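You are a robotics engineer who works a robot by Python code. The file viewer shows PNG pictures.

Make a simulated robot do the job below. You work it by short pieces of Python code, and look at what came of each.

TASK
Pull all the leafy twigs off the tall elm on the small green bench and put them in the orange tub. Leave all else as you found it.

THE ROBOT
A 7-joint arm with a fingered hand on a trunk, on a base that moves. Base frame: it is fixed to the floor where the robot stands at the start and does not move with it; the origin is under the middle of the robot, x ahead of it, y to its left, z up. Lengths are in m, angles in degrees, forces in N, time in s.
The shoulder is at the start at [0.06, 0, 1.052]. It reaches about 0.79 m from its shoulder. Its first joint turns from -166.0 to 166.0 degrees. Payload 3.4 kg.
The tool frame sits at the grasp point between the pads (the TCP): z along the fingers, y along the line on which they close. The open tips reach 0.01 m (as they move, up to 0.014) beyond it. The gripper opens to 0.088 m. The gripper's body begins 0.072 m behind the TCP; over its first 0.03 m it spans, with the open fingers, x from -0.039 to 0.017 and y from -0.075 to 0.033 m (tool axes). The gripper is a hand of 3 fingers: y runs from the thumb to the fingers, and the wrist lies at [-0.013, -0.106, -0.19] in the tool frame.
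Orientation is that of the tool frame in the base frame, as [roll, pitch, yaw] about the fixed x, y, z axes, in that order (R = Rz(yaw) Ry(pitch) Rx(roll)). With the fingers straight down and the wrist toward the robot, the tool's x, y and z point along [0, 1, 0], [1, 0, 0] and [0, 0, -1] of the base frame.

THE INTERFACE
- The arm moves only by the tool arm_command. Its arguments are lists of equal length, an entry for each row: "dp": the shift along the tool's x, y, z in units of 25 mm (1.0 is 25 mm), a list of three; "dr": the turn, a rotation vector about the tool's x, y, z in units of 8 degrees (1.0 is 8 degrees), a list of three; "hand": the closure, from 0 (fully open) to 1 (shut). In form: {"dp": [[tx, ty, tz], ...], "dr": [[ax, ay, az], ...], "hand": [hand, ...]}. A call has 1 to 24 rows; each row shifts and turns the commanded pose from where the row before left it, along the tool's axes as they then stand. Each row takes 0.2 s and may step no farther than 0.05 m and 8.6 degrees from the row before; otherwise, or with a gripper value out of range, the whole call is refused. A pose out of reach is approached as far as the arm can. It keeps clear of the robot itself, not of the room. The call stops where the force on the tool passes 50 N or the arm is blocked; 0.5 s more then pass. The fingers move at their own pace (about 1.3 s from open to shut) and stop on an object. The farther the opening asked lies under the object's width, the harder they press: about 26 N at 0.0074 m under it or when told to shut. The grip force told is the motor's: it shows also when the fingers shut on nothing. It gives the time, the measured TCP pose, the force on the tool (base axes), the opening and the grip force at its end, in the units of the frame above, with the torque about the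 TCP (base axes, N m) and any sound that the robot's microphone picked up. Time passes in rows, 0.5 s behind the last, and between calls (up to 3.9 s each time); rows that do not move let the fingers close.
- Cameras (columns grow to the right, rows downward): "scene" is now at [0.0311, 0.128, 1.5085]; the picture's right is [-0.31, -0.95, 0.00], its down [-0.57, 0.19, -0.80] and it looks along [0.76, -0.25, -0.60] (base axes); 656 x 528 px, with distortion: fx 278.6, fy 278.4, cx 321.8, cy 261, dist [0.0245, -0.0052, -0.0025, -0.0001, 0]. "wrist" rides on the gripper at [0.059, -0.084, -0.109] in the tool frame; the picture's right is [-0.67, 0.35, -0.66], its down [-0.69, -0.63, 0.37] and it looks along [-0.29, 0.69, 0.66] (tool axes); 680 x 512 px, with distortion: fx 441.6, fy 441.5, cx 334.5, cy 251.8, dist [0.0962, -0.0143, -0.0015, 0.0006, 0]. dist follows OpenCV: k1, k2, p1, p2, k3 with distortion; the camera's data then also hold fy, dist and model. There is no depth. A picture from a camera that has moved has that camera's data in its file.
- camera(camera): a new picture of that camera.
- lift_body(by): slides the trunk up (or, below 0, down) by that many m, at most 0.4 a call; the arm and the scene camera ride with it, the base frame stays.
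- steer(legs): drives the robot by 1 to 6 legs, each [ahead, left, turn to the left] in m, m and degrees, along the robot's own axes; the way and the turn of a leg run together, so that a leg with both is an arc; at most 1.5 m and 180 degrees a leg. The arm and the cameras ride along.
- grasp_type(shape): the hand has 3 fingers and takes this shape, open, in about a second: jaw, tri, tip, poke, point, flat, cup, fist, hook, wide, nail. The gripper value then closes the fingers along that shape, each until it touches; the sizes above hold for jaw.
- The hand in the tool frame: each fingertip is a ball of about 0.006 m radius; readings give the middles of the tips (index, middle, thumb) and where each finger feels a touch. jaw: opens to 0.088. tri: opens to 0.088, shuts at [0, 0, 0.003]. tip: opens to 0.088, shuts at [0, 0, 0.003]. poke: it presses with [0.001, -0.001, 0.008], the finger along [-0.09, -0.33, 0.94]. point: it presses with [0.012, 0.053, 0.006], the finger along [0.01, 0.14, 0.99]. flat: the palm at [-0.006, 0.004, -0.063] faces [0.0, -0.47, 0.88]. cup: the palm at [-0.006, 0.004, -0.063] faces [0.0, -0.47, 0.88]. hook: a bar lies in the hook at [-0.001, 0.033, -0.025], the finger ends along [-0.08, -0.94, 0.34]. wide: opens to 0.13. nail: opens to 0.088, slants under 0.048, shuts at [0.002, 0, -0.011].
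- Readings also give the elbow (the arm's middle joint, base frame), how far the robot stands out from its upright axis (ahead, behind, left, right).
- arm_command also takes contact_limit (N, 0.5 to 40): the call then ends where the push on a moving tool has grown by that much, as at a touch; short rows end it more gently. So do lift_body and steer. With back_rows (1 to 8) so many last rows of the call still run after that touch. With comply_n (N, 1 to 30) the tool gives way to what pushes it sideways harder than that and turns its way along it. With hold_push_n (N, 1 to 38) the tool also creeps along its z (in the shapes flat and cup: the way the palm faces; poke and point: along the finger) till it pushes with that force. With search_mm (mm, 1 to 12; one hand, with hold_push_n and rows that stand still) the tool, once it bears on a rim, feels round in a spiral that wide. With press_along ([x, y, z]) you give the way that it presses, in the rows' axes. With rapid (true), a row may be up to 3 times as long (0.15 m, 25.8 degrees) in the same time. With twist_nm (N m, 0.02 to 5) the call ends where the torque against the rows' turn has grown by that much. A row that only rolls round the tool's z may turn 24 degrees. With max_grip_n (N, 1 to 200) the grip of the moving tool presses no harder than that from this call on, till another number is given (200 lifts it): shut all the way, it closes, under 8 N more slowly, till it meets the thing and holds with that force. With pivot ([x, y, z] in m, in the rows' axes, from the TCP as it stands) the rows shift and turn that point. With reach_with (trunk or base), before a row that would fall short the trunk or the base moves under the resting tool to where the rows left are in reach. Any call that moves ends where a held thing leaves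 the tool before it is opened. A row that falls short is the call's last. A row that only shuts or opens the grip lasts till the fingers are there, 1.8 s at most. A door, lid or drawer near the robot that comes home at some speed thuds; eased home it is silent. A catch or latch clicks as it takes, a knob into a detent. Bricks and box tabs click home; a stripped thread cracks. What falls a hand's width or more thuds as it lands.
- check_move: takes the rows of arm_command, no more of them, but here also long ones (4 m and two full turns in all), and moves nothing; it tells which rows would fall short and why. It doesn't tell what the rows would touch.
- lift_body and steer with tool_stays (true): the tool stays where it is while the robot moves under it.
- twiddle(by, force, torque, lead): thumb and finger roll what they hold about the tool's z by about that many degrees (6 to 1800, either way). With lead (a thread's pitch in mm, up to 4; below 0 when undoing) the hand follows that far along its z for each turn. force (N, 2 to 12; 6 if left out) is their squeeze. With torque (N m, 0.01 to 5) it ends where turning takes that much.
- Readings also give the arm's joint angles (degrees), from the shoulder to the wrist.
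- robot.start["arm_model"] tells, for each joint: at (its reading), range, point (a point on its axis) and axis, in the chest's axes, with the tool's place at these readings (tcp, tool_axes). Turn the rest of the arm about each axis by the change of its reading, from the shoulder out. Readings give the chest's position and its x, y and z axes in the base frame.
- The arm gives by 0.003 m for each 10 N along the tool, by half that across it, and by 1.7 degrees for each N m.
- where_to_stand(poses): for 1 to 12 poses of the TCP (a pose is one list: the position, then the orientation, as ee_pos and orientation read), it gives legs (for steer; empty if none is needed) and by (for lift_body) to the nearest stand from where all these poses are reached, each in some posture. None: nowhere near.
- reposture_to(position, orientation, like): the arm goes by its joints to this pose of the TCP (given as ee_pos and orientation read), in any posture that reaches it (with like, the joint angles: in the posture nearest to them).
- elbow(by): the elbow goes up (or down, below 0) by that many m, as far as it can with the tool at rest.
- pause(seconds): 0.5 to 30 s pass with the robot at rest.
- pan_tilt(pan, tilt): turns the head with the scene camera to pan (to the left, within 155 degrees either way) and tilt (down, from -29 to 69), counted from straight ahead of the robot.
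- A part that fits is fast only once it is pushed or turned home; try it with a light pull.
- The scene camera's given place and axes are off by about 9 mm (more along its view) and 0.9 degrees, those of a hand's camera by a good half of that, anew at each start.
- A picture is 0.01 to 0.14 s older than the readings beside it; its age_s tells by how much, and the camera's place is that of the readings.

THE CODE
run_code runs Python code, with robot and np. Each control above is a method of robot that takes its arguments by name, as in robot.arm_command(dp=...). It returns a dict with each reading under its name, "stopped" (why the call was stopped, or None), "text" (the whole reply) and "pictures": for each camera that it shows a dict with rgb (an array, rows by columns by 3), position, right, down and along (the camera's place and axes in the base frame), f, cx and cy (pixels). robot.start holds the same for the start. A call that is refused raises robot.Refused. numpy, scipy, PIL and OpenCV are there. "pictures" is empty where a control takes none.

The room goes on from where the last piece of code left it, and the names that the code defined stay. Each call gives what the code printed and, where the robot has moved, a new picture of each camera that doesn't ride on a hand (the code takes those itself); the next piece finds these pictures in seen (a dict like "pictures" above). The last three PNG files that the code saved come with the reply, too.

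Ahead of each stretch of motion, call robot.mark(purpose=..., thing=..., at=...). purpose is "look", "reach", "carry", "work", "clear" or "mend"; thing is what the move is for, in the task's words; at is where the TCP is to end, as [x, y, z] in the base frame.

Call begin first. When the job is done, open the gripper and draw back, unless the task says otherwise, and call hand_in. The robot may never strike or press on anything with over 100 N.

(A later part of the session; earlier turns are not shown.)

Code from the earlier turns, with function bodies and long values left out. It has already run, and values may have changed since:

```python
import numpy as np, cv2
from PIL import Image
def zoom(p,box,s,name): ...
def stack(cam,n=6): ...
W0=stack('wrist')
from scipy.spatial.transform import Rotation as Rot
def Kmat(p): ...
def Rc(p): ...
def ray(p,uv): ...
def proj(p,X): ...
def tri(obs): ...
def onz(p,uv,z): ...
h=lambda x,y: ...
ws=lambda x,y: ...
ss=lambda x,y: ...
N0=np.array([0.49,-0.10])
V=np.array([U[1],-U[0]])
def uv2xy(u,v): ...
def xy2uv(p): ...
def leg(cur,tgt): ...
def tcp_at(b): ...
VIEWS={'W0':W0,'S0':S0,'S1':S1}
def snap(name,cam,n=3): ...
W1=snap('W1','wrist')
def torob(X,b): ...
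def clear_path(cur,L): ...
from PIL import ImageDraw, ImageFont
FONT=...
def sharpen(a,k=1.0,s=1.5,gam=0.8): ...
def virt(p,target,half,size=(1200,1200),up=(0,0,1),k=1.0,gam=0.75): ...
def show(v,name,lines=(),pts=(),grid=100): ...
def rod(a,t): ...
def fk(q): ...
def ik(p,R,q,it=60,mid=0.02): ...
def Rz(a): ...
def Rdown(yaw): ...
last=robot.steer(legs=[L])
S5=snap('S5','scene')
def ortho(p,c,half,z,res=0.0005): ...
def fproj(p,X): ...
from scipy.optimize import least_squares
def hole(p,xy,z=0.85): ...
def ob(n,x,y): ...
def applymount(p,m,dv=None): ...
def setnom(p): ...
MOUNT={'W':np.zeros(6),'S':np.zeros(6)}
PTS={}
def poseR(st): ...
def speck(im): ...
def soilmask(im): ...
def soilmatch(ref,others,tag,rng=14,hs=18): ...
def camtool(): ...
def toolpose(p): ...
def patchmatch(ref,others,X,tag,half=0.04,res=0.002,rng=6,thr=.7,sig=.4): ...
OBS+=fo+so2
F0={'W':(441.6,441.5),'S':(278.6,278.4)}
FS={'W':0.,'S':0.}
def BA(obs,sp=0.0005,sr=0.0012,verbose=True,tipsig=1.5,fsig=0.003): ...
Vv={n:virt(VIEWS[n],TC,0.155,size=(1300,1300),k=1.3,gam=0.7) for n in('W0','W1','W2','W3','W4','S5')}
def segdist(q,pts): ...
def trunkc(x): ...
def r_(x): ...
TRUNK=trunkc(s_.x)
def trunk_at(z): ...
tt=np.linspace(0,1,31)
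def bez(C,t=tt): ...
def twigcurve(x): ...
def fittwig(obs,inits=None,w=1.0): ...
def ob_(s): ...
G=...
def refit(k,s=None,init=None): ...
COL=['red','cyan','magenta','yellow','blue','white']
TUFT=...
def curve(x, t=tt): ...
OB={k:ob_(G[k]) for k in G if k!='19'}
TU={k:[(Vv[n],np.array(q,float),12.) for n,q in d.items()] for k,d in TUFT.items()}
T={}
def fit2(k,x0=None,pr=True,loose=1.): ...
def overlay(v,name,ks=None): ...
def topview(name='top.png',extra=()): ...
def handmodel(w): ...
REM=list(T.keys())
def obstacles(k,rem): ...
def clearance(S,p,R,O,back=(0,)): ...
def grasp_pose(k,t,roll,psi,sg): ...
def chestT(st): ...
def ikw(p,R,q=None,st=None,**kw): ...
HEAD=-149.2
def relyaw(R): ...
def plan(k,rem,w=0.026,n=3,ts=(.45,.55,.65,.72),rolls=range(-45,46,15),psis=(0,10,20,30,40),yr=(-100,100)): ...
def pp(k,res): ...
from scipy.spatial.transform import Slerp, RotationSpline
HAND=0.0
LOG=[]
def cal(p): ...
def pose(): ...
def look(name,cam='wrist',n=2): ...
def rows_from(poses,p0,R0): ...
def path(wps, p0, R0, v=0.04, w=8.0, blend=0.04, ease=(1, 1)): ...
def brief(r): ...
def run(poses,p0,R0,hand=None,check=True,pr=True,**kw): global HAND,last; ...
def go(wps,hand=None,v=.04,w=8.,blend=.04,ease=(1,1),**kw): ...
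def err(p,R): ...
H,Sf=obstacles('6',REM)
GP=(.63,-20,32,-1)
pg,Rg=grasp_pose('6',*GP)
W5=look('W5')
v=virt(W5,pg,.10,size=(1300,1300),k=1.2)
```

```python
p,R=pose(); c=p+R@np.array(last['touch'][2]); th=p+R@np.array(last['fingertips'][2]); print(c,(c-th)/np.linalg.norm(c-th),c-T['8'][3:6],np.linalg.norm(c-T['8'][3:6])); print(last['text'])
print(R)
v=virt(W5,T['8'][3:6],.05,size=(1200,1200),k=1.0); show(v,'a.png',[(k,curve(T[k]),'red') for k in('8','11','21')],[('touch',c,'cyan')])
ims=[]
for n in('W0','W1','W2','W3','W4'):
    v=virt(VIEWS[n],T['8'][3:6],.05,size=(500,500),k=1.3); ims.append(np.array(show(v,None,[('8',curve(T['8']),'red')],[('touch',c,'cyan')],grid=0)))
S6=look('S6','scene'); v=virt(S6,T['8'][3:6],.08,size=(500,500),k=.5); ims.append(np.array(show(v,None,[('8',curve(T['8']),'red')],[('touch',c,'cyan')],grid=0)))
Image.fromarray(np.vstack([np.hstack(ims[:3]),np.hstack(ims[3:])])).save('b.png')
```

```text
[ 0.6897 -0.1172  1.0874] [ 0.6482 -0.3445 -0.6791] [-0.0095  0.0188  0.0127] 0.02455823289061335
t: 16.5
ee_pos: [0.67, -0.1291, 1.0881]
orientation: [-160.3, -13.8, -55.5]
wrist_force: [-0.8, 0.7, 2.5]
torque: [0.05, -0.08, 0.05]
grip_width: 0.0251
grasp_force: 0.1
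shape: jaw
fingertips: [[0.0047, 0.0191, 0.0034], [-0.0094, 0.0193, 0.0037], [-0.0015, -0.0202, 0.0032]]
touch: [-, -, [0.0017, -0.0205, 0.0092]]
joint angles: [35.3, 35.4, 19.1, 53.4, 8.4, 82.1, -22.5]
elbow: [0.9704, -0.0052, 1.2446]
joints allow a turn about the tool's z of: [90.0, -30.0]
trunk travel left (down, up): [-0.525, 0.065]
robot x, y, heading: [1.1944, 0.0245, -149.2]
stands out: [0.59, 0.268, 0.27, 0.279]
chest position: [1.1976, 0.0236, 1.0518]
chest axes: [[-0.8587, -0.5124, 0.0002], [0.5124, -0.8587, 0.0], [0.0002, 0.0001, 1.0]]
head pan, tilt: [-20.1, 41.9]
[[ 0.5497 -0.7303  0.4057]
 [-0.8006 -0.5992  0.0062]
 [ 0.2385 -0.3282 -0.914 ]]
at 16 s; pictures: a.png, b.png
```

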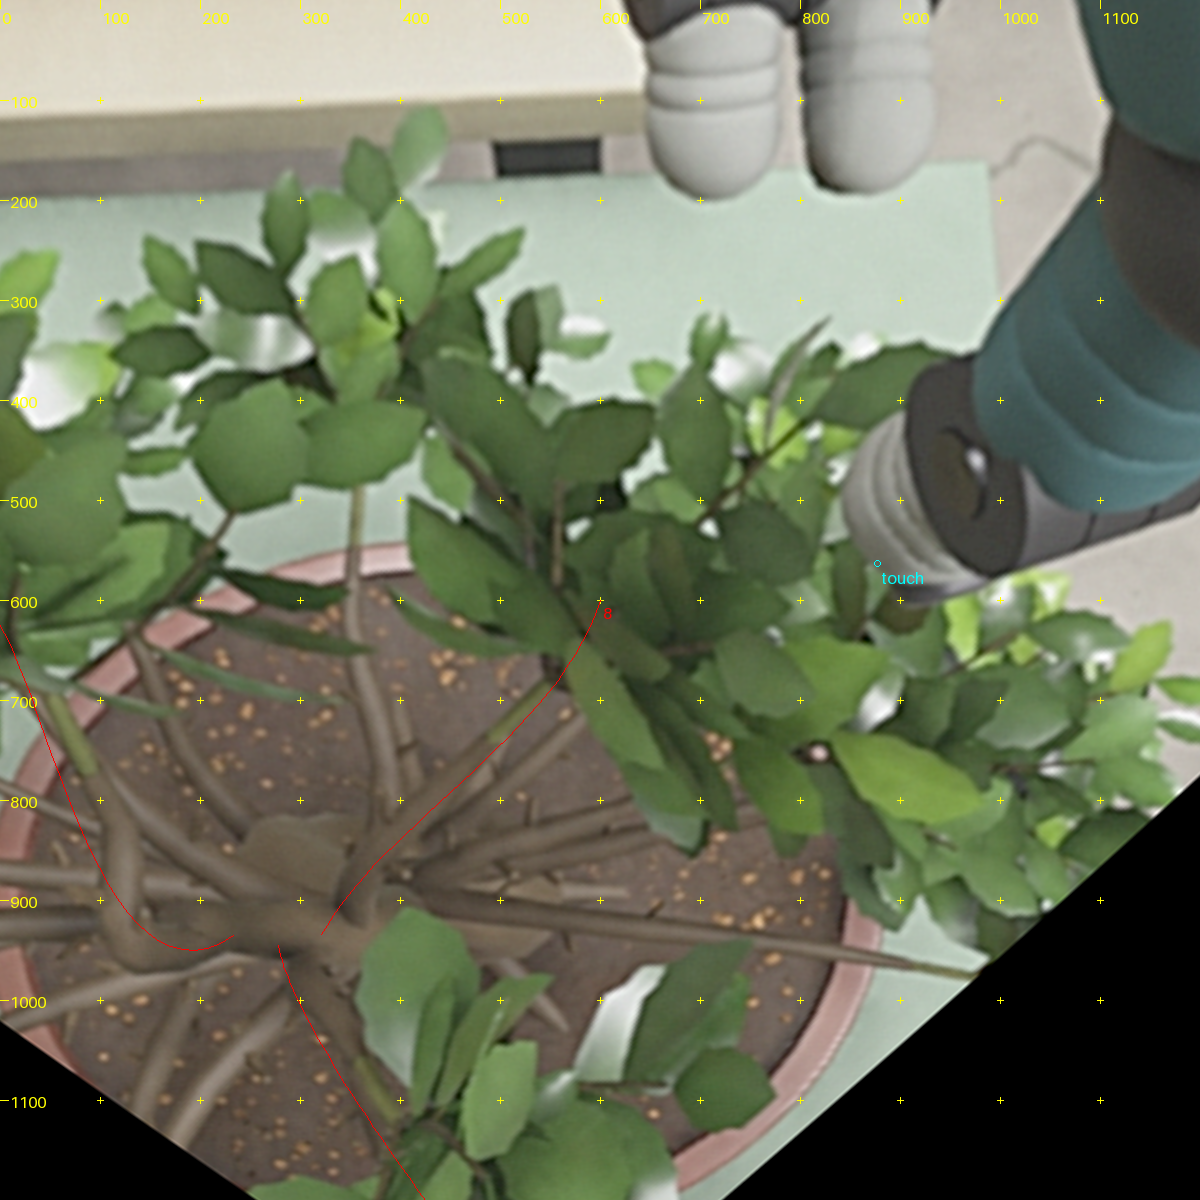

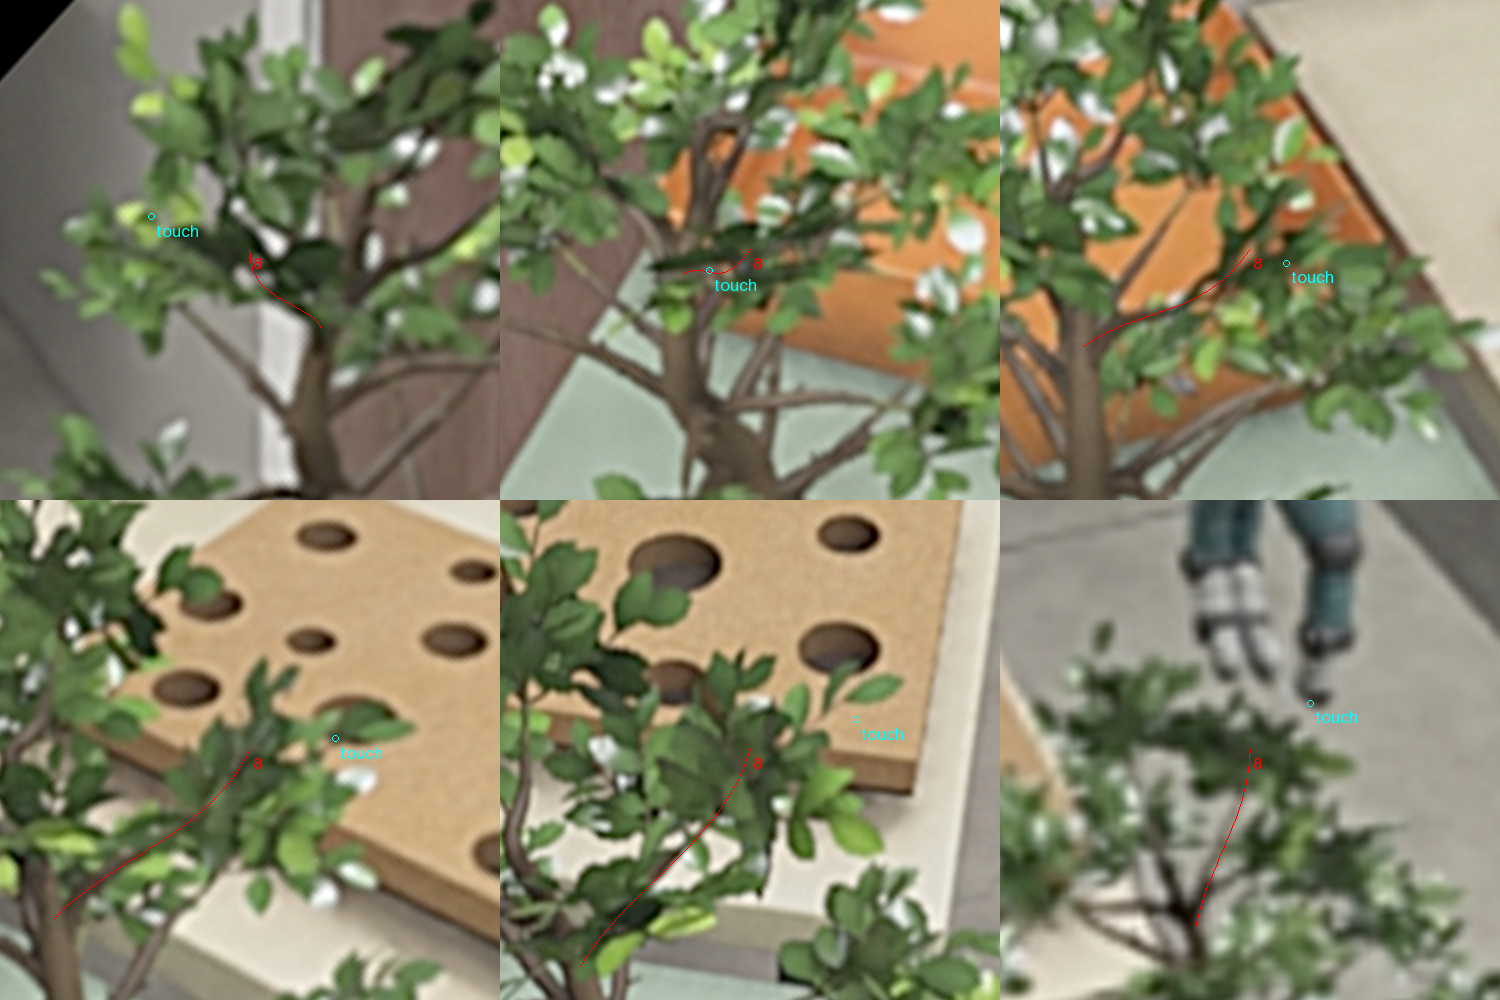

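```python
ZV={}
def panel(X,names,half=.04,sz=500,lines=(),pts=(),name='b.png',cols=3,grid=100,tag=None):
    ims=[]
    for n in names:
        v=virt(VIEWS[n],X,half,size=(sz,sz),k=1.2 if n[0]=='W' else .4,gam=.7); v['R']=Rc(v); ZV[n]=v
        im=show(v,None,lines,pts,grid=grid); ImageDraw.Draw(im).text((sz-50,sz-22),n,fill='white',font=FONT); ims.append(np.array(im))
    while len(ims)%cols: ims.append(np.zeros_like(ims[0]))
    Image.fromarray(np.vstack([np.hstack(ims[i:i+cols]) for i in range(0,len(ims),cols)])).save(name)
panel(T['11'][3:6]-[0,0,.005],['W0','W1','W2','W3','W4','W5'],.045,600)
```

```text
at 16 s; pictures: b.png
```

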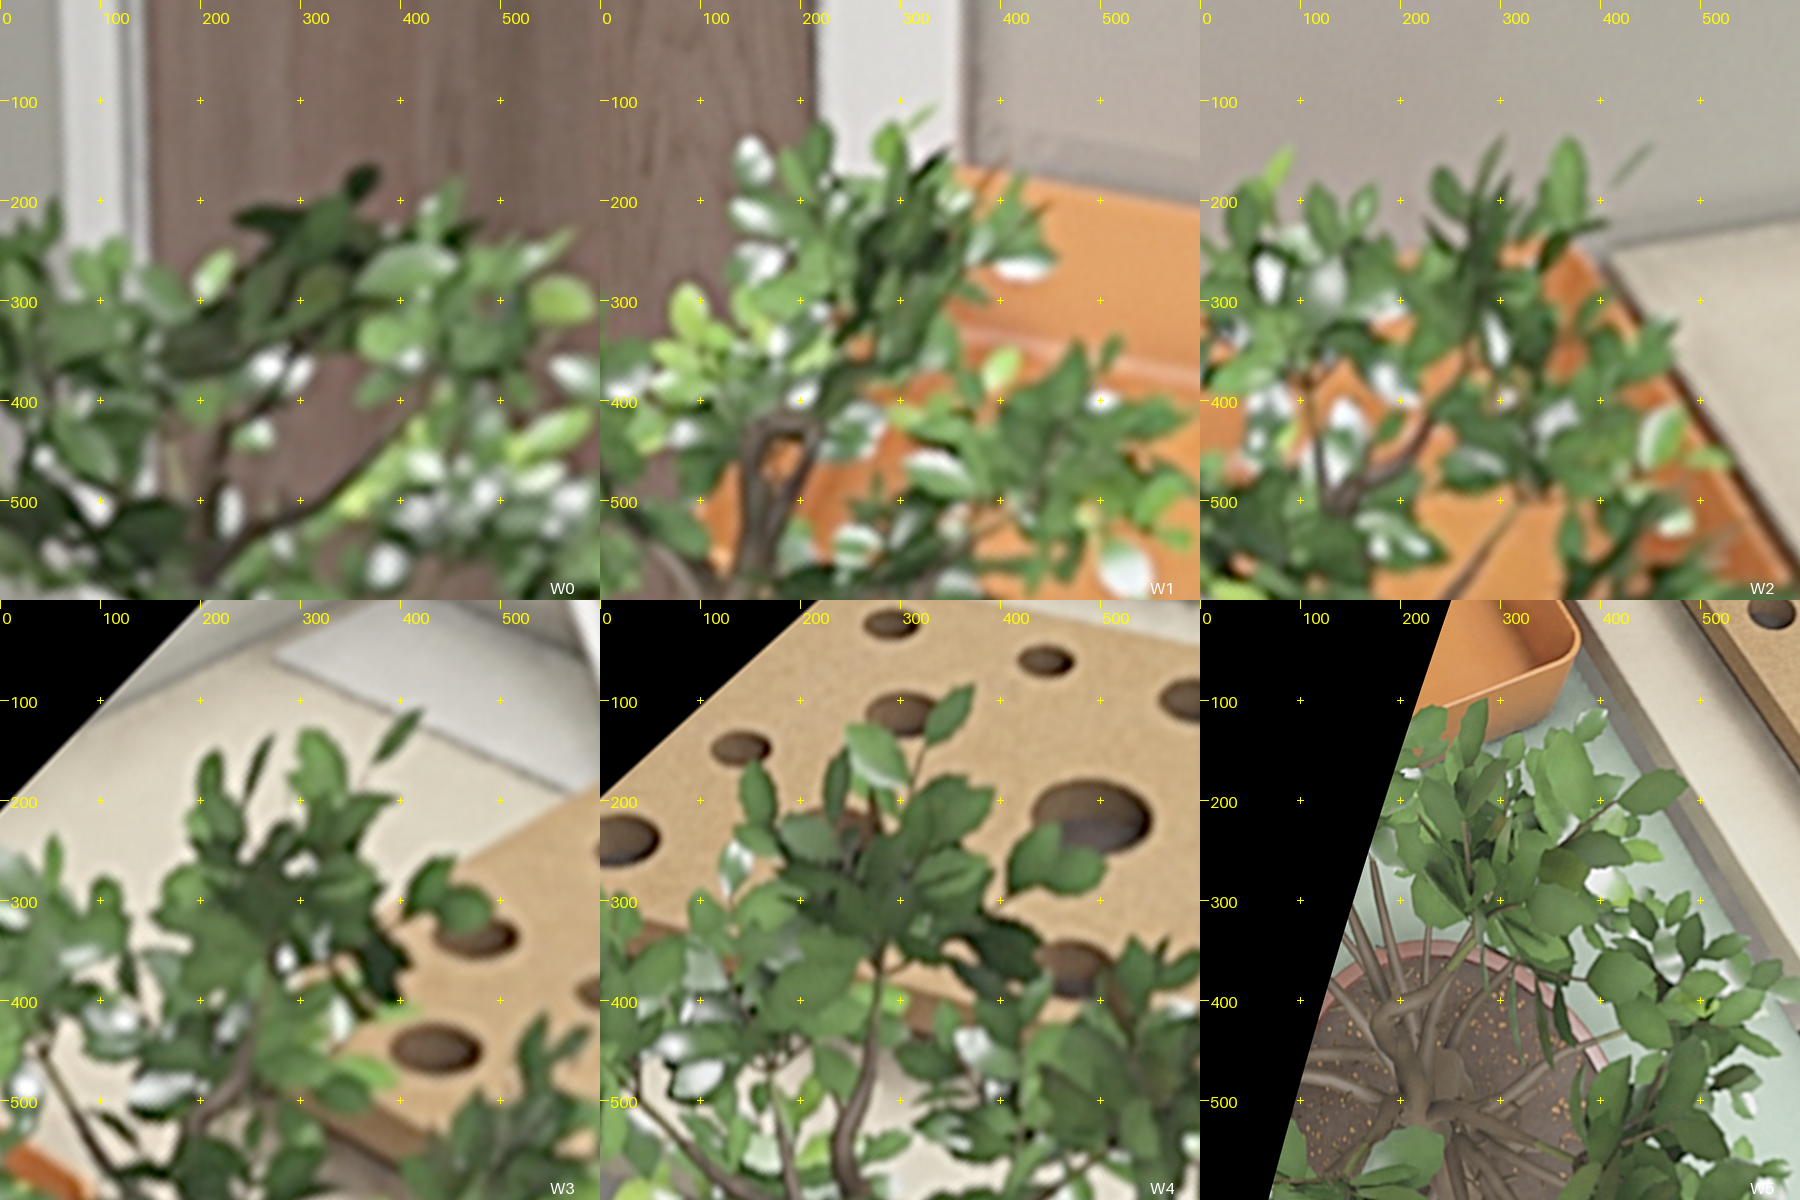

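```python
def tz(**d):
    X,e=tri([(ZV[n],q) for n,q in d.items()]); print(X,[n+str(np.round(a).astype(int)) for n,a in zip(d,e)]); return X
F=[tz(W0=(362,182),W2=(432,165),W3=(400,132),W4=(350,115),W5=(452,193)),
tz(W2=(368,170),W3=(322,165),W4=(277,155),W5=(362,160)),
tz(W3=(465,305),W4=(475,270),W5=(445,422)),
tz(W3=(428,280),W4=(432,250),W5=(418,385)),
tz(W3=(212,175),W4=(157,190),W5=(218,130),W2=(245,190)),
tz(W3=(257,165),W4=(237,185),W5=(272,130),W2=(290,165)),
tz(W3=(385,375),W4=(420,350),W5=(352,430))]
Nd=tz(W4=(283,352),W5=(280,330),W3=(265,370),W2=(265,365))
B_=tz(W4=(272,440),W5=(252,368),W3=(250,440),W2=(235,415),W0=(228,420))
tz(W4=(248,545),W5=(188,412),W3=(195,530),W2=(150,495),W1=(152,430))
F=np.array(F+[Nd]); c=F.mean(0); u_,s_,vt=np.linalg.svd(F-c); print(c,s_,vt); d=(Nd-B_)/np.linalg.norm(Nd-B_); print(d); print((F-Nd)@vt.T)
```

```text
[ 0.7031 -0.1784  1.1222] ['W0[-11  26]', 'W2[ -7 -12]', 'W3[-3 -7]', 'W4[ 8 -7]', 'W5[-10  -4]']
[ 0.7124 -0.1866  1.1134] ['W2[2 2]', 'W3[-3 -5]', 'W4[-3  0]', 'W5[1 6]']
[ 0.7012 -0.1536  1.1049] ['W3[2 0]', 'W4[6 1]', 'W5[-6 -6]']
[ 0.7052 -0.1582  1.1076] ['W3[ 2 -2]', 'W4[8 4]', 'W5[-7 -9]']
[ 0.731 -0.191  1.111] ['W3[-18   5]', 'W4[ 4 18]', 'W5[16 14]', 'W2[ 10 -30]']
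[ 0.7237 -0.1857  1.1156] ['W3[-6 -2]', 'W4[-16  -6]', 'W5[10 30]', 'W2[  6 -10]']
[ 0.7129 -0.1538  1.0955] ['W3[ 5 -2]', 'W4[1 3]', 'W5[-5 -4]']
[ 0.7249 -0.1713  1.0882] ['W4[-1 14]', 'W5[-7 -3]', 'W3[ 9 -4]', 'W2[ 6 -7]']
[ 0.7293 -0.1661  1.078 ] ['W4[12  6]', 'W5[-4  7]', 'W3[8 6]', 'W2[ 2 14]', 'W0[ 31 -25]']
[ 0.7414 -0.1608  1.0684] ['W4[2 2]', 'W5[-6  4]', 'W3[-1  2]', 'W2[ 4 -3]', 'W1[ 6 -1]']
[ 0.7143 -0.1723  1.1073] [0.0475 0.0325 0.0085] [[ 0.402  -0.8538  0.3308]
 [-0.6698 -0.0279  0.742 ]
 [ 0.6243  0.5199  0.5831]]
[-0.3588 -0.4233  0.832 ]
[[ 0.0085  0.0401  0.0025]
 [ 0.0164  0.0275 -0.0011]
 [-0.0191  0.0278  0.0041]
 [-0.0127  0.0272  0.0058]
 [ 0.0268  0.0134  0.0069]
 [ 0.0209  0.0216  0.0077]
 [-0.0173  0.013   0.0058]
 [ 0.      0.      0.    ]]
at 16 s; pictures: none, as the robot has not moved
```

```python
def addholes(n,ks):
    out=[]
    for k in ks:
        uv=hole(VIEWS[n],PTS['h'+k][:2],0.839)
        if uv is not None:
            e=uv-fproj(VIEWS[n],PTS['h'+k])[0]; print(k,np.round(e,1),end=' ')
            if np.linalg.norm(e)<4: out.append((n,'h'+k,uv,0.4))
    return out
OBS+=addholes('W5','ABCDEFGHIJ'); print()
def drawtips(p,name,box=None,s=4,extra=()):
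    tp,tR=toolpose(p); tips=np.array(p['state']['fingertips'])@tR.T+tp
    if box is None: box=(200,170,480,460)
    im=Image.fromarray(sharpen(p['rgb'],.8,gam=.75).astype('uint8')).crop(box).resize(((box[2]-box[0])*s,(box[3]-box[1])*s),Image.BICUBIC); d=ImageDraw.Draw(im)
    for t in tips:
        q=(fproj(p,t)[0]-box[:2]+.5)*s; r_=0.006/np.linalg.norm(t-p['position'])*441.6*s; d.ellipse([q[0]-r_,q[1]-r_,q[0]+r_,q[1]+r_],outline='cyan')
    for P,c in extra: d.line([tuple(a) for a in (fproj(p,P)-box[:2]+.5)*s],fill=c)
    im.save(name)
BA(OBS); drawtips(W5,'a.png')
def frame(d,n=None):
    d=np.array(d,float); d/=np.linalg.norm(d)
    if n is None: s=np.cross([0,0,1],d)
    else: s=np.cross(n,d)
    s/=np.linalg.norm(s); return np.c_[d,s,np.cross(d,s)]
PAD={}
for k in T:
    P=curve(T[k],[.6,1.]); PAD[k]=[T[k][3:6].copy(),frame(P[1]-P[0])]
Fr=frame([-.45,-.40,.80],[.62,.52,.58]); PAD['11']=[Nd+Fr[:,0]*.018+Fr[:,2]*.003,Fr]
Fr=frame([-.65,.25,.72]); PAD['8']=[T['8'][3:6]+Fr[:,0]*.002,Fr]
for k in PAD: print(k,PAD[k][0],'az %.0f el %.0f'%(np.degrees(np.arctan2(PAD[k][1][1,0],PAD[k][1][0,0]))%360,np.degrees(np.arcsin(PAD[k][1][2,0]))))
```

```text
A [1.  0.6] B [1.1 0.5] C [0.9 0.5] D [1.1 0.5] E [1.2 0.4] G [1.  0.7] H [1.  0.7] I [1.  0.7] J [1.  0.5] 
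W [-5.9192  4.8552 17.4006] [-0.2221  0.0965  0.2301] sd [0.5487 0.6201 1.78  ] [0.1132 0.0931 0.1416]
S [-0.9517 -7.3129 -3.8231] [ 0.4386  0.5061 -0.1636] f [ 0.0009 -0.0009] cost 98.39856493120394
[ 0.1161  1.9329  0.1935 -0.9208] [ 1.7759  0.0746  0.6814 -0.1335  0.2434 -0.0873]
S0 7 rms 0.04 [0.1 0.  0. ] [-0.   -0.02  0.01]
S2 5 rms 0.04 [ 0.1  0.  -0. ] [ 0.01 -0.03  0.03]
S3 4 rms 0.03 [ 0. -0. -0.] [-0.   -0.01  0.01]
S4 8 rms 0.08 [ 0.1  0.  -0. ] [ 0.02 -0.    0.01]
S5 14 rms 0.05 [ 0.   0.1 -0. ] [ 0.03 -0.01 -0.04]
W0 51 rms 0.25 [-0.3 -0.2  0. ] [-0.05  0.03 -0.05]
W1 39 rms 0.59 [0.5 0.6 0.1] [ 0.08 -0.08  0.06]
W2 27 rms 0.27 [-0.3  0.  -0.1] [0.02 0.05 0.  ]
W3 63 rms 0.22 [-0.2 -0.1  0.1] [-0.03  0.08 -0.08]
W4 56 rms 0.18 [-0.2 -0.1 -0.1] [-0.04 -0.01  0.  ]
W5 9 rms 0.05 [ 0.2 -0.2 -0. ] [-0.02 -0.02  0.04]
11 [ 0.7187 -0.1769  1.1044] az 222 el 53
10 [ 0.7584 -0.2019  1.0786] az 288 el 57
8 [ 0.6979 -0.1355  1.0761] az 159 el 46
21 [ 0.7484 -0.1269  1.079 ] az 72 el 43
13 [ 0.7142 -0.2139  1.0478] az 236 el 32
9 [ 0.7919 -0.1506  1.0509] az 13 el 33
6 [ 0.6892 -0.1083  1.0158] az 138 el 25
20 [ 0.7918 -0.1063  1.0161] az 46 el 20
7 [ 0.6731 -0.1783  1.0149] az 202 el 14
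1 [ 0.8176 -0.1049  0.9196] az 34 el 9
2 [ 0.6689 -0.0642  0.9118] az 127 el 8
3 [ 0.7075 -0.0549  0.9601] az 106 el 9
4 [ 0.6439 -0.1295  0.9301] az 169 el 10
5 [ 0.6754 -0.0826  0.9819] az 135 el 11
12 [ 0.8278 -0.1698  0.9791] az 3 el 12
14 [ 0.7995 -0.2087  1.0217] az 328 el 29
15 [ 0.773  -0.2517  0.9989] az 292 el 20
16 [ 0.8081 -0.2582  0.9397] az 309 el 8
17 [ 0.7326 -0.2556  0.9348] az 267 el 0
18 [ 0.7524 -0.2633  0.913 ] az 272 el 9
at 16 s; pictures: a.png
```

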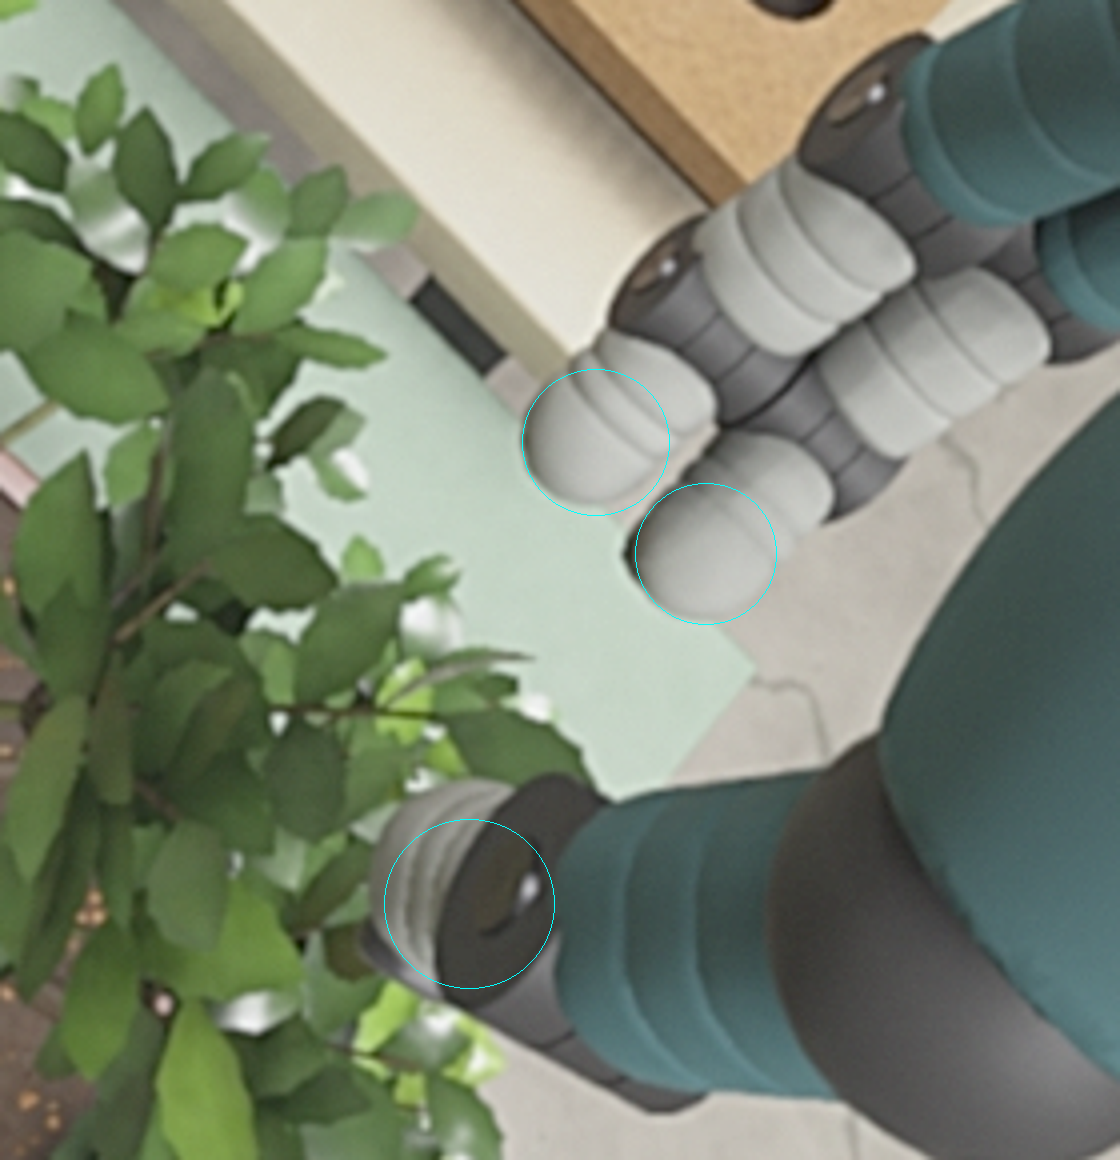

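```python
def padspheres(k,hl=.021,hw=.026,r=.007):
    c,Fr=PAD[k]; g=np.array([(a,b_,0) for a in np.linspace(-hl+r,hl-r,5) for b_ in np.linspace(-hw+r,hw-r,6)]); return np.c_[c+g@Fr.T,np.full(len(g),r)]
def woods(skip=None):
    o=[np.c_[TRUNK[::2],np.interp(TRUNK[::2,2],[.82,.85,.9,.96,1.02,1.06],[.022,.017,.013,.010,.006,.004])]]
    for j in T:
        Lh=np.linalg.norm(T[j][3:6]-T[j][:3]); te=1-(.015 if j in REM else .025)/Lh
        o.append(np.c_[curve(T[j],np.linspace(0,te,20)),np.full(20,.002)])
    return np.vstack(o)
def pathclear(poses,ws,skip=(),sub=3,p0=None):
    if np.isscalar(ws): ws=[ws]*len(poses)
    O={k:padspheres(k) for k in REM if k not in skip}; O['wood']=woods(); out={k:1 for k in O}
    pr=p0 or poses[0]
    for (p,R),w in zip(poses,ws):
        S=handmodel(w); sl=Slerp([0,1],Rot.from_matrix([pr[1],R]))
        for s_ in np.linspace(0,1,sub+1)[1:]:
            for k in O: out[k]=min(out[k],clearance(S,pr[0]*(1-s_)+p*s_,sl(s_).as_matrix(),O[k]))
        pr=(p,R)
    return {k:round(v*1e3) for k,v in sorted(out.items(),key=lambda a:a[1]) if v<.025}
def Ryz(y,z):
    y=np.array(y,float); y/=np.linalg.norm(y); z=np.array(z,float); z=z-y*(z@y); z/=np.linalg.norm(z); return np.c_[np.cross(y,z),y,z]
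def w2h(w): return 1-w/.0855
p0,R0_=pose(); c,Fr=PAD['11']
Rg=Ryz(-Fr[:,2],[.58,.2,-.78]); pg=c-Rg@np.array([-.001,0,.003])
wps=[(p0-R0_[:,2]*.03,None,.015),(pg-Rg[:,2]*.07+[0,.015,0],Rg,.02),(pg-Rg[:,2]*.04,Rg)]
ps=path(wps,p0,R0_,v=.025); print(len(ps),pathclear(ps,.04,sub=1),pathclear([(pg,Rg)],.04))
dp,dr=rows_from(ps+[(pg,Rg)],p0,R0_); print(robot.check_move(dp=dp,dr=dr,hand=[.5]*len(dp))['text'])
for a,A in(wps[1][:2],(pg,Rg),(pg+Fr[:,0]*.03,Rg)): q,e=ikw(a,A); print(np.degrees(q),e)
```

```text
7 {'8': 6, '11': 22} {'11': 13, 'wood': 20, '8': 20}
would fall short: row 3, 4, 5 (row 3: the arm is stretched; short by 0.02 m and 4.0 degrees; another posture of the arm reaches the last pose; with reach_with the robot looks for a place from which the rows are in reach)
fingertips at the last pose, as now bent (base frame): [[0.71, -0.192, 1.092], [0.704, -0.18, 1.089], [0.731, -0.167, 1.115]]
[ 19.2269  48.4346  20.7714  20.3346  -6.9727 107.3175  -8.2068] 0.0459403684921727
[ 19.4322  45.8167  16.6022  31.323   -1.9764 106.2662  -9.4202] 2.680137578601372e-05
[ 17.5293  50.3001  21.5028  20.3346  -7.3361 108.9322  -7.0543] 0.02665969458452194
at 16 s; pictures: scene
```

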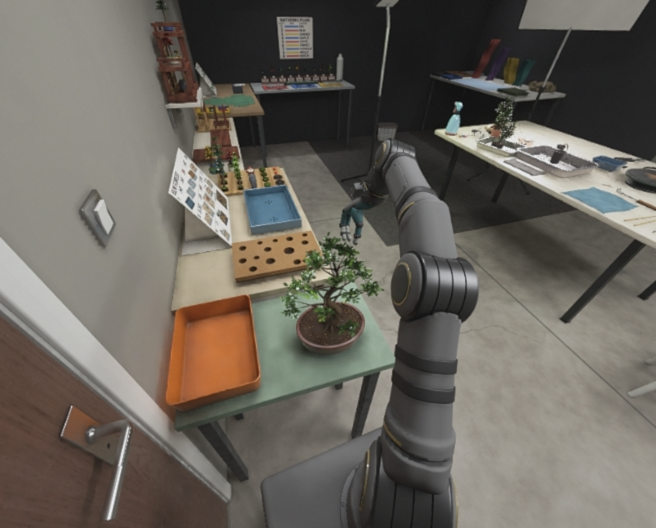

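```python
Rg=Ryz([-.66,-.55,-.51],[.5,.15,-.85]); pg=c-Rg@np.array([-.001,0,.003])
robot.mark(purpose='reach',thing='top leafy twig',at=pg.tolist())
last=robot.lift_body(by=0.05); print(brief(last))
p0,R0_=pose()
wps=[(pg-Rg[:,2]*.058+[0,.008,0],Rg,.015),(pg-Rg[:,2]*.038,Rg)]
ps=path(wps,p0,R0_,v=.025); pc=pathclear(ps,.04,sub=2,p0=(p0,R0_)); print(len(ps),pc,pathclear([(pg,Rg)],.04))
if min(pc.values())>5:
    run(ps,p0,R0_,hand=w2h(.042))
    W6=look('W6'); drawtips(W6,'a.png',(60,120,480,512),3,[(PAD['11'][0]+np.array([[-1,-1,0],[1,-1,0],[1,1,0],[-1,1,0],[-1,-1,0]])*[.021,.026,0]@PAD['11'][1].T,'red')])
```

```text
{'t': 17.8, 'ee_pos': [0.6695, -0.1286, 1.1369], 'orientation': [-160.2, -13.8, -55.6], 'wrist_force': [-1.0, -0.1, 0.2], 'torque': [0.02, -0.01, -0.01], 'grip_width': 0.0256, 'grasp_force': 0.0, 'fingertips': [[0.0047, 0.0191, 0.0034], [-0.0094, 0.0193, 0.0037], [0.0005, -0.0196, 0.0037]], 'joint angles': [36.0, 35.6, 20.4, 53.7, 7.6, 81.8, -22.2], 'elbow': [0.9654, -0.0059, 1.2955]}
5 {'11': 20} {'11': 13, 'wood': 22, '8': 22}
{'t': 19.3, 'ee_pos': [0.6981, -0.184, 1.1385], 'orientation': [-148.5, -10.1, -56.3], 'wrist_force': [0.0, -0.1, -0.3], 'torque': [-0.01, 0.0, -0.02], 'grip_width': 0.0421, 'grasp_force': 0.0, 'fingertips': [[0.0051, 0.0273, 0.0039], [-0.0093, 0.0277, 0.0034], [-0.0007, -0.0275, 0.0031]], 'joint angles': [22.0, 42.5, 17.4, 40.4, -0.6, 95.0, -11.7], 'elbow': [0.948, -0.0488, 1.2747], "joints allow a turn about the tool's z of": [60.0, -20.0]}
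at 19 s; pictures: scene, a.png
```

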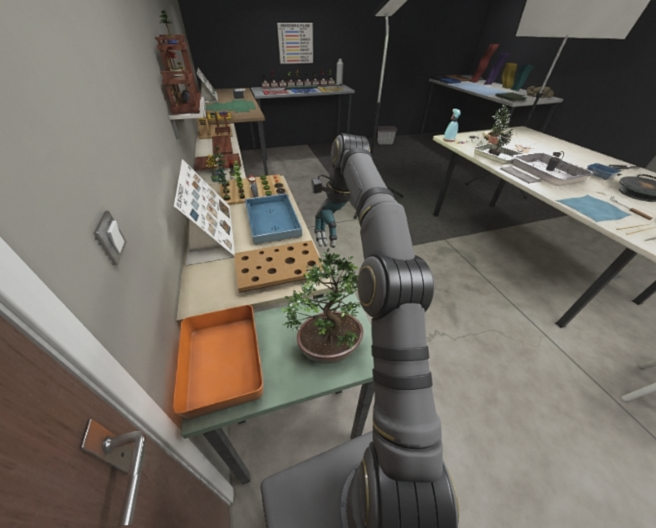

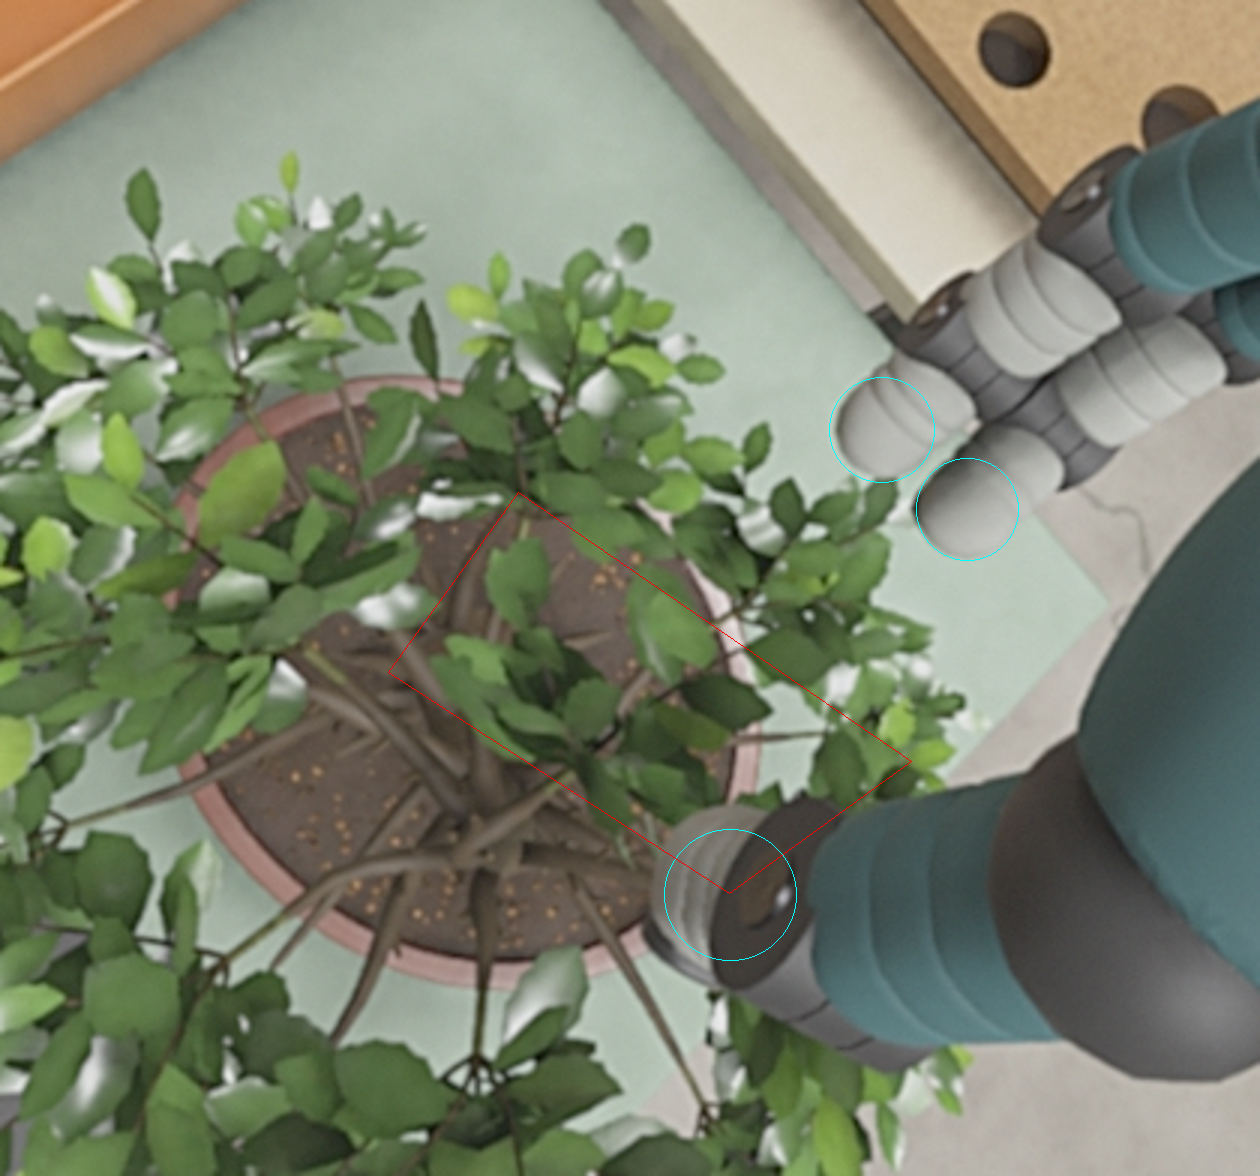

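```python
r=go([(pg,Rg)],v=.02,contact_limit=2.0); print(err(pg,Rg))
W7=look('W7'); drawtips(W7,'a.png',(160,160,480,512),3)
if not r['stopped']:
    last=robot.arm_command(dp=[[0,0,0]],dr=[[0,0,0]],hand=[1.0],max_grip_n=15); HAND=1.0; print(brief(last))
    W8=look('W8'); drawtips(W8,'b.png',(160,160,480,512),3)
```

```text
{'t': 21.3, 'ee_pos': [0.7169, -0.1797, 1.1081], 'orientation': [-148.6, -10.2, -56.3], 'wrist_force': [-0.9, 0.8, -0.6], 'torque': [0.0, -0.02, -0.01], 'grip_width': 0.0421, 'grasp_force': 0.1, 'fingertips': [[0.0051, 0.0273, 0.0039], [-0.0093, 0.0277, 0.0034], [-0.0007, -0.0275, 0.0031]], 'joint angles': [25.2, 33.9, 18.0, 60.2, 1.3, 84.0, -12.9], 'elbow': [0.976, -0.0327, 1.303], "joints allow a turn about the tool's z of": [80.0, -50.0]}
(array([ 1. , -0.2,  0. ]), array([ 0.2,  0. , -0.1]))
{'t': 23.4, 'ee_pos': [0.717, -0.1798, 1.1082], 'orientation': [-148.6, -10.2, -56.3], 'wrist_force': [0.0, 0.0, 0.5], 'mean force': [0.15, 0.06, 0.16], 'torque': [0.0, 0.02, -0.01], 'grip_width': 0.0109, 'grasp_force': 10.4, 'fingertips': [[0.0051, 0.0088, 0.0023], [-0.0087, 0.0078, 0.0029], [0.0006, -0.0122, 0.0017]], 'touch': [[0.005, 0.0047, 0.0006], [-0.0069, 0.004, 0.0021], [-0.0011, -0.0085, 0.0009]], 'joint angles': [25.2, 33.9, 18.0, 60.2, 1.3, 84.0, -12.9], 'elbow': [0.976, -0.0327, 1.303], "joints allow a turn about the tool's z of": [80.0, -50.0], 'heard': 'pop'}
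at 23 s; pictures: scene, a.png, b.png
```

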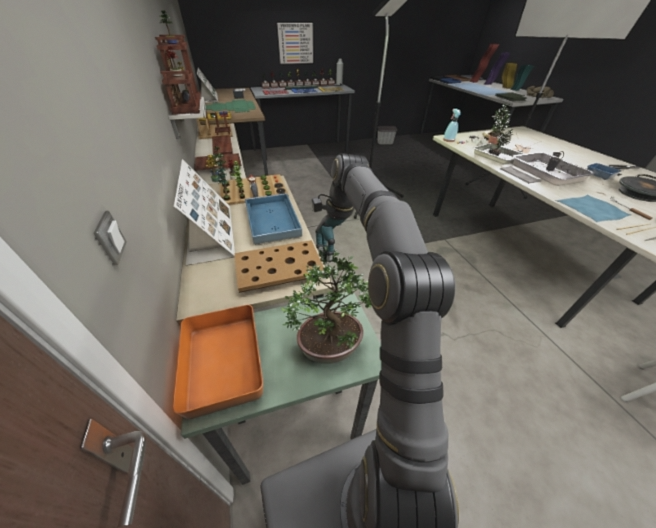

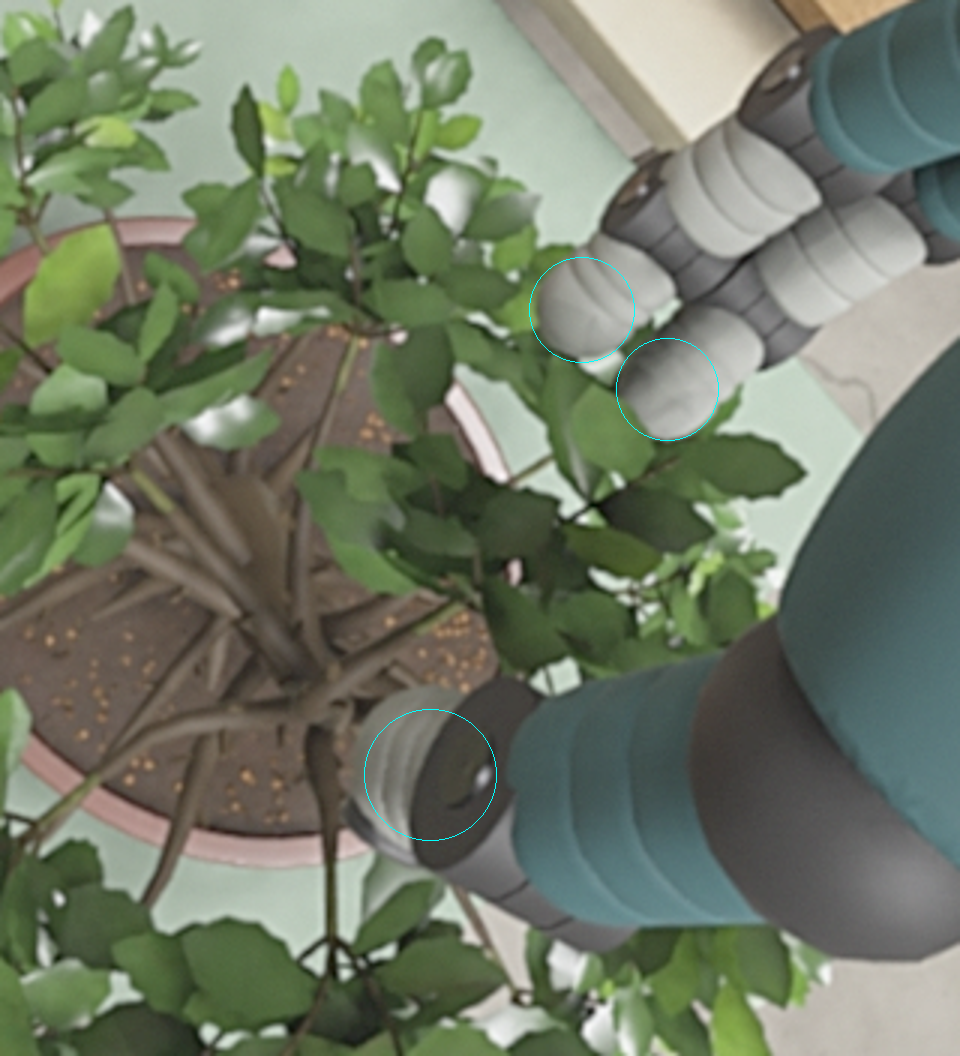

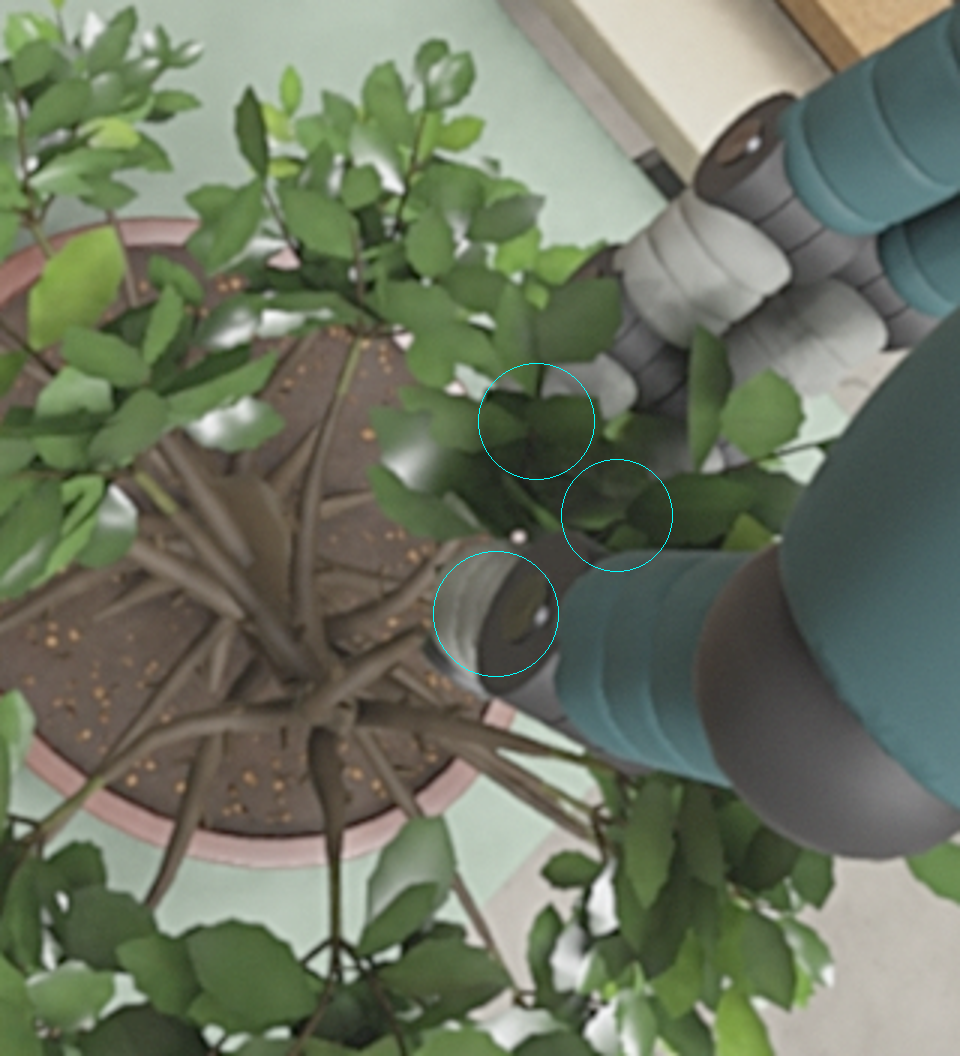

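```python
REM.remove('11')
def Rtub(ry,tilt=0):
    R=Rdown(HEAD+90+ry); return R@rod(np.array([1.,0,0]),np.radians(-tilt))   # tilt>0: fingers lean toward +y (wrist lower and nearer)
def envclear(poses,w=.05):
    S=handmodel(w); mw=mt=1
    e=[(u_,v_) for u_ in np.linspace(.012,.315,30) for v_ in(.387,.607)]+[(u_,v_) for v_ in np.linspace(.387,.607,22) for u_ in(.012,.315)]
    rim=np.array([[*uv2xy(*a),.819,.002] for a in e]); mb=1
    for p,R in poses:
        X=S[:,:3]@R.T+p; vv=(X[:,:2]-N0)@V; mw=min(mw,(.615-vv-S[:,3]).min()); mt=min(mt,clearance(S,p,R,rim)); mb=min(mb,(X[:,2]-S[:,3]-.76).min())
    return dict(wall=round(mw*1e3),rim=round(mt*1e3),floor=round(mb*1e3))
def armsim(poses,q=None):
    q=np.radians(last['joint angles']) if q is None else q; c_,A=chestT(last); O=np.vstack([woods()]+[padspheres(k) for k in REM]); m=1; emax=0; qs=[]; mw=1
    for p,R in poses:
        q,e=ikw(p,R,q,mid=0,it=25); emax=max(emax,e); qs.append(q); ps_=fk(q)[2]@A.T+c_
        L_=np.vstack([np.linspace(ps_[3],ps_[5],12),np.linspace(ps_[1],ps_[3],8)]); m=min(m,(np.linalg.norm(L_[:,None]-O[None,:,:3],axis=2)-O[None,:,3]).min()-.06); mw=min(mw,(.56-(L_[:,:2]-N0)@V).min()-.06)
    qs=np.degrees(qs); return dict(arm_tree=round(m*1e3),arm_wall=round(mw*1e3),ikerr=round(emax,4),j4=(round(qs[:,3].min()),round(qs[:,3].max())),j6=(round(qs[:,5].min()),round(qs[:,5].max())))
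p0,R0_=pose(); pt=np.r_[uv2xy(.10,.535),.80]; Rt=Rtub(20,12); print(Rt[:,2],relyaw(Rt))
wps=[(p0+np.array([-.005,-.012,.03]),R0_,.015),(np.array([.725,-.30,1.13]),None,.06),(pt+[0,0,.13],Rt,.07),(pt,Rt)]
ps=path(wps,p0,R0_,v=.042); print(len(ps),pathclear(ps,.012,p0=(p0,R0_)),envclear(ps),armsim(ps))
robot.mark(purpose='carry',thing='leafy twig to the orange tub',at=pt.tolist())
r=run(ps,p0,R0_)
if r: W9=look('W9'); zoom(W9,(0,0,680,512),2,'w.png')
```

```text
[-0.1314 -0.1611 -0.9781] 19.99999999999997
16 {} {'wall': 37, 'rim': 42, 'floor': 25} {'arm_tree': 100, 'arm_wall': 33, 'ikerr': np.float64(0.0001), 'j4': (51, 89), 'j6': (-10, 89)}
{'t': 27.9, 'ee_pos': [0.8214, -0.5284, 0.8004], 'orientation': [167.7, 0.2, -39.1], 'wrist_force': [0.8, -0.1, -0.4], 'torque': [-0.01, 0.0, 0.04], 'grip_width': 0.0095, 'grasp_force': 10.7, 'fingertips': [[0.0051, 0.0058, 0.0025], [-0.0085, 0.0071, 0.0035], [0.0006, -0.0122, 0.0017]], 'touch': [[0.0043, 0.0028, 0.0013], [-0.0088, 0.003, 0.002], [0.0, -0.0076, 0.0018]], 'joint angles': [-42.1, 66.4, -20.2, 77.5, -11.2, -10.1, 33.7], 'elbow': [1.0599, -0.2451, 1.1749], "joints allow a turn about the tool's z of": [70.0, -20.0]}
at 28 s; pictures: scene, w.png
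```

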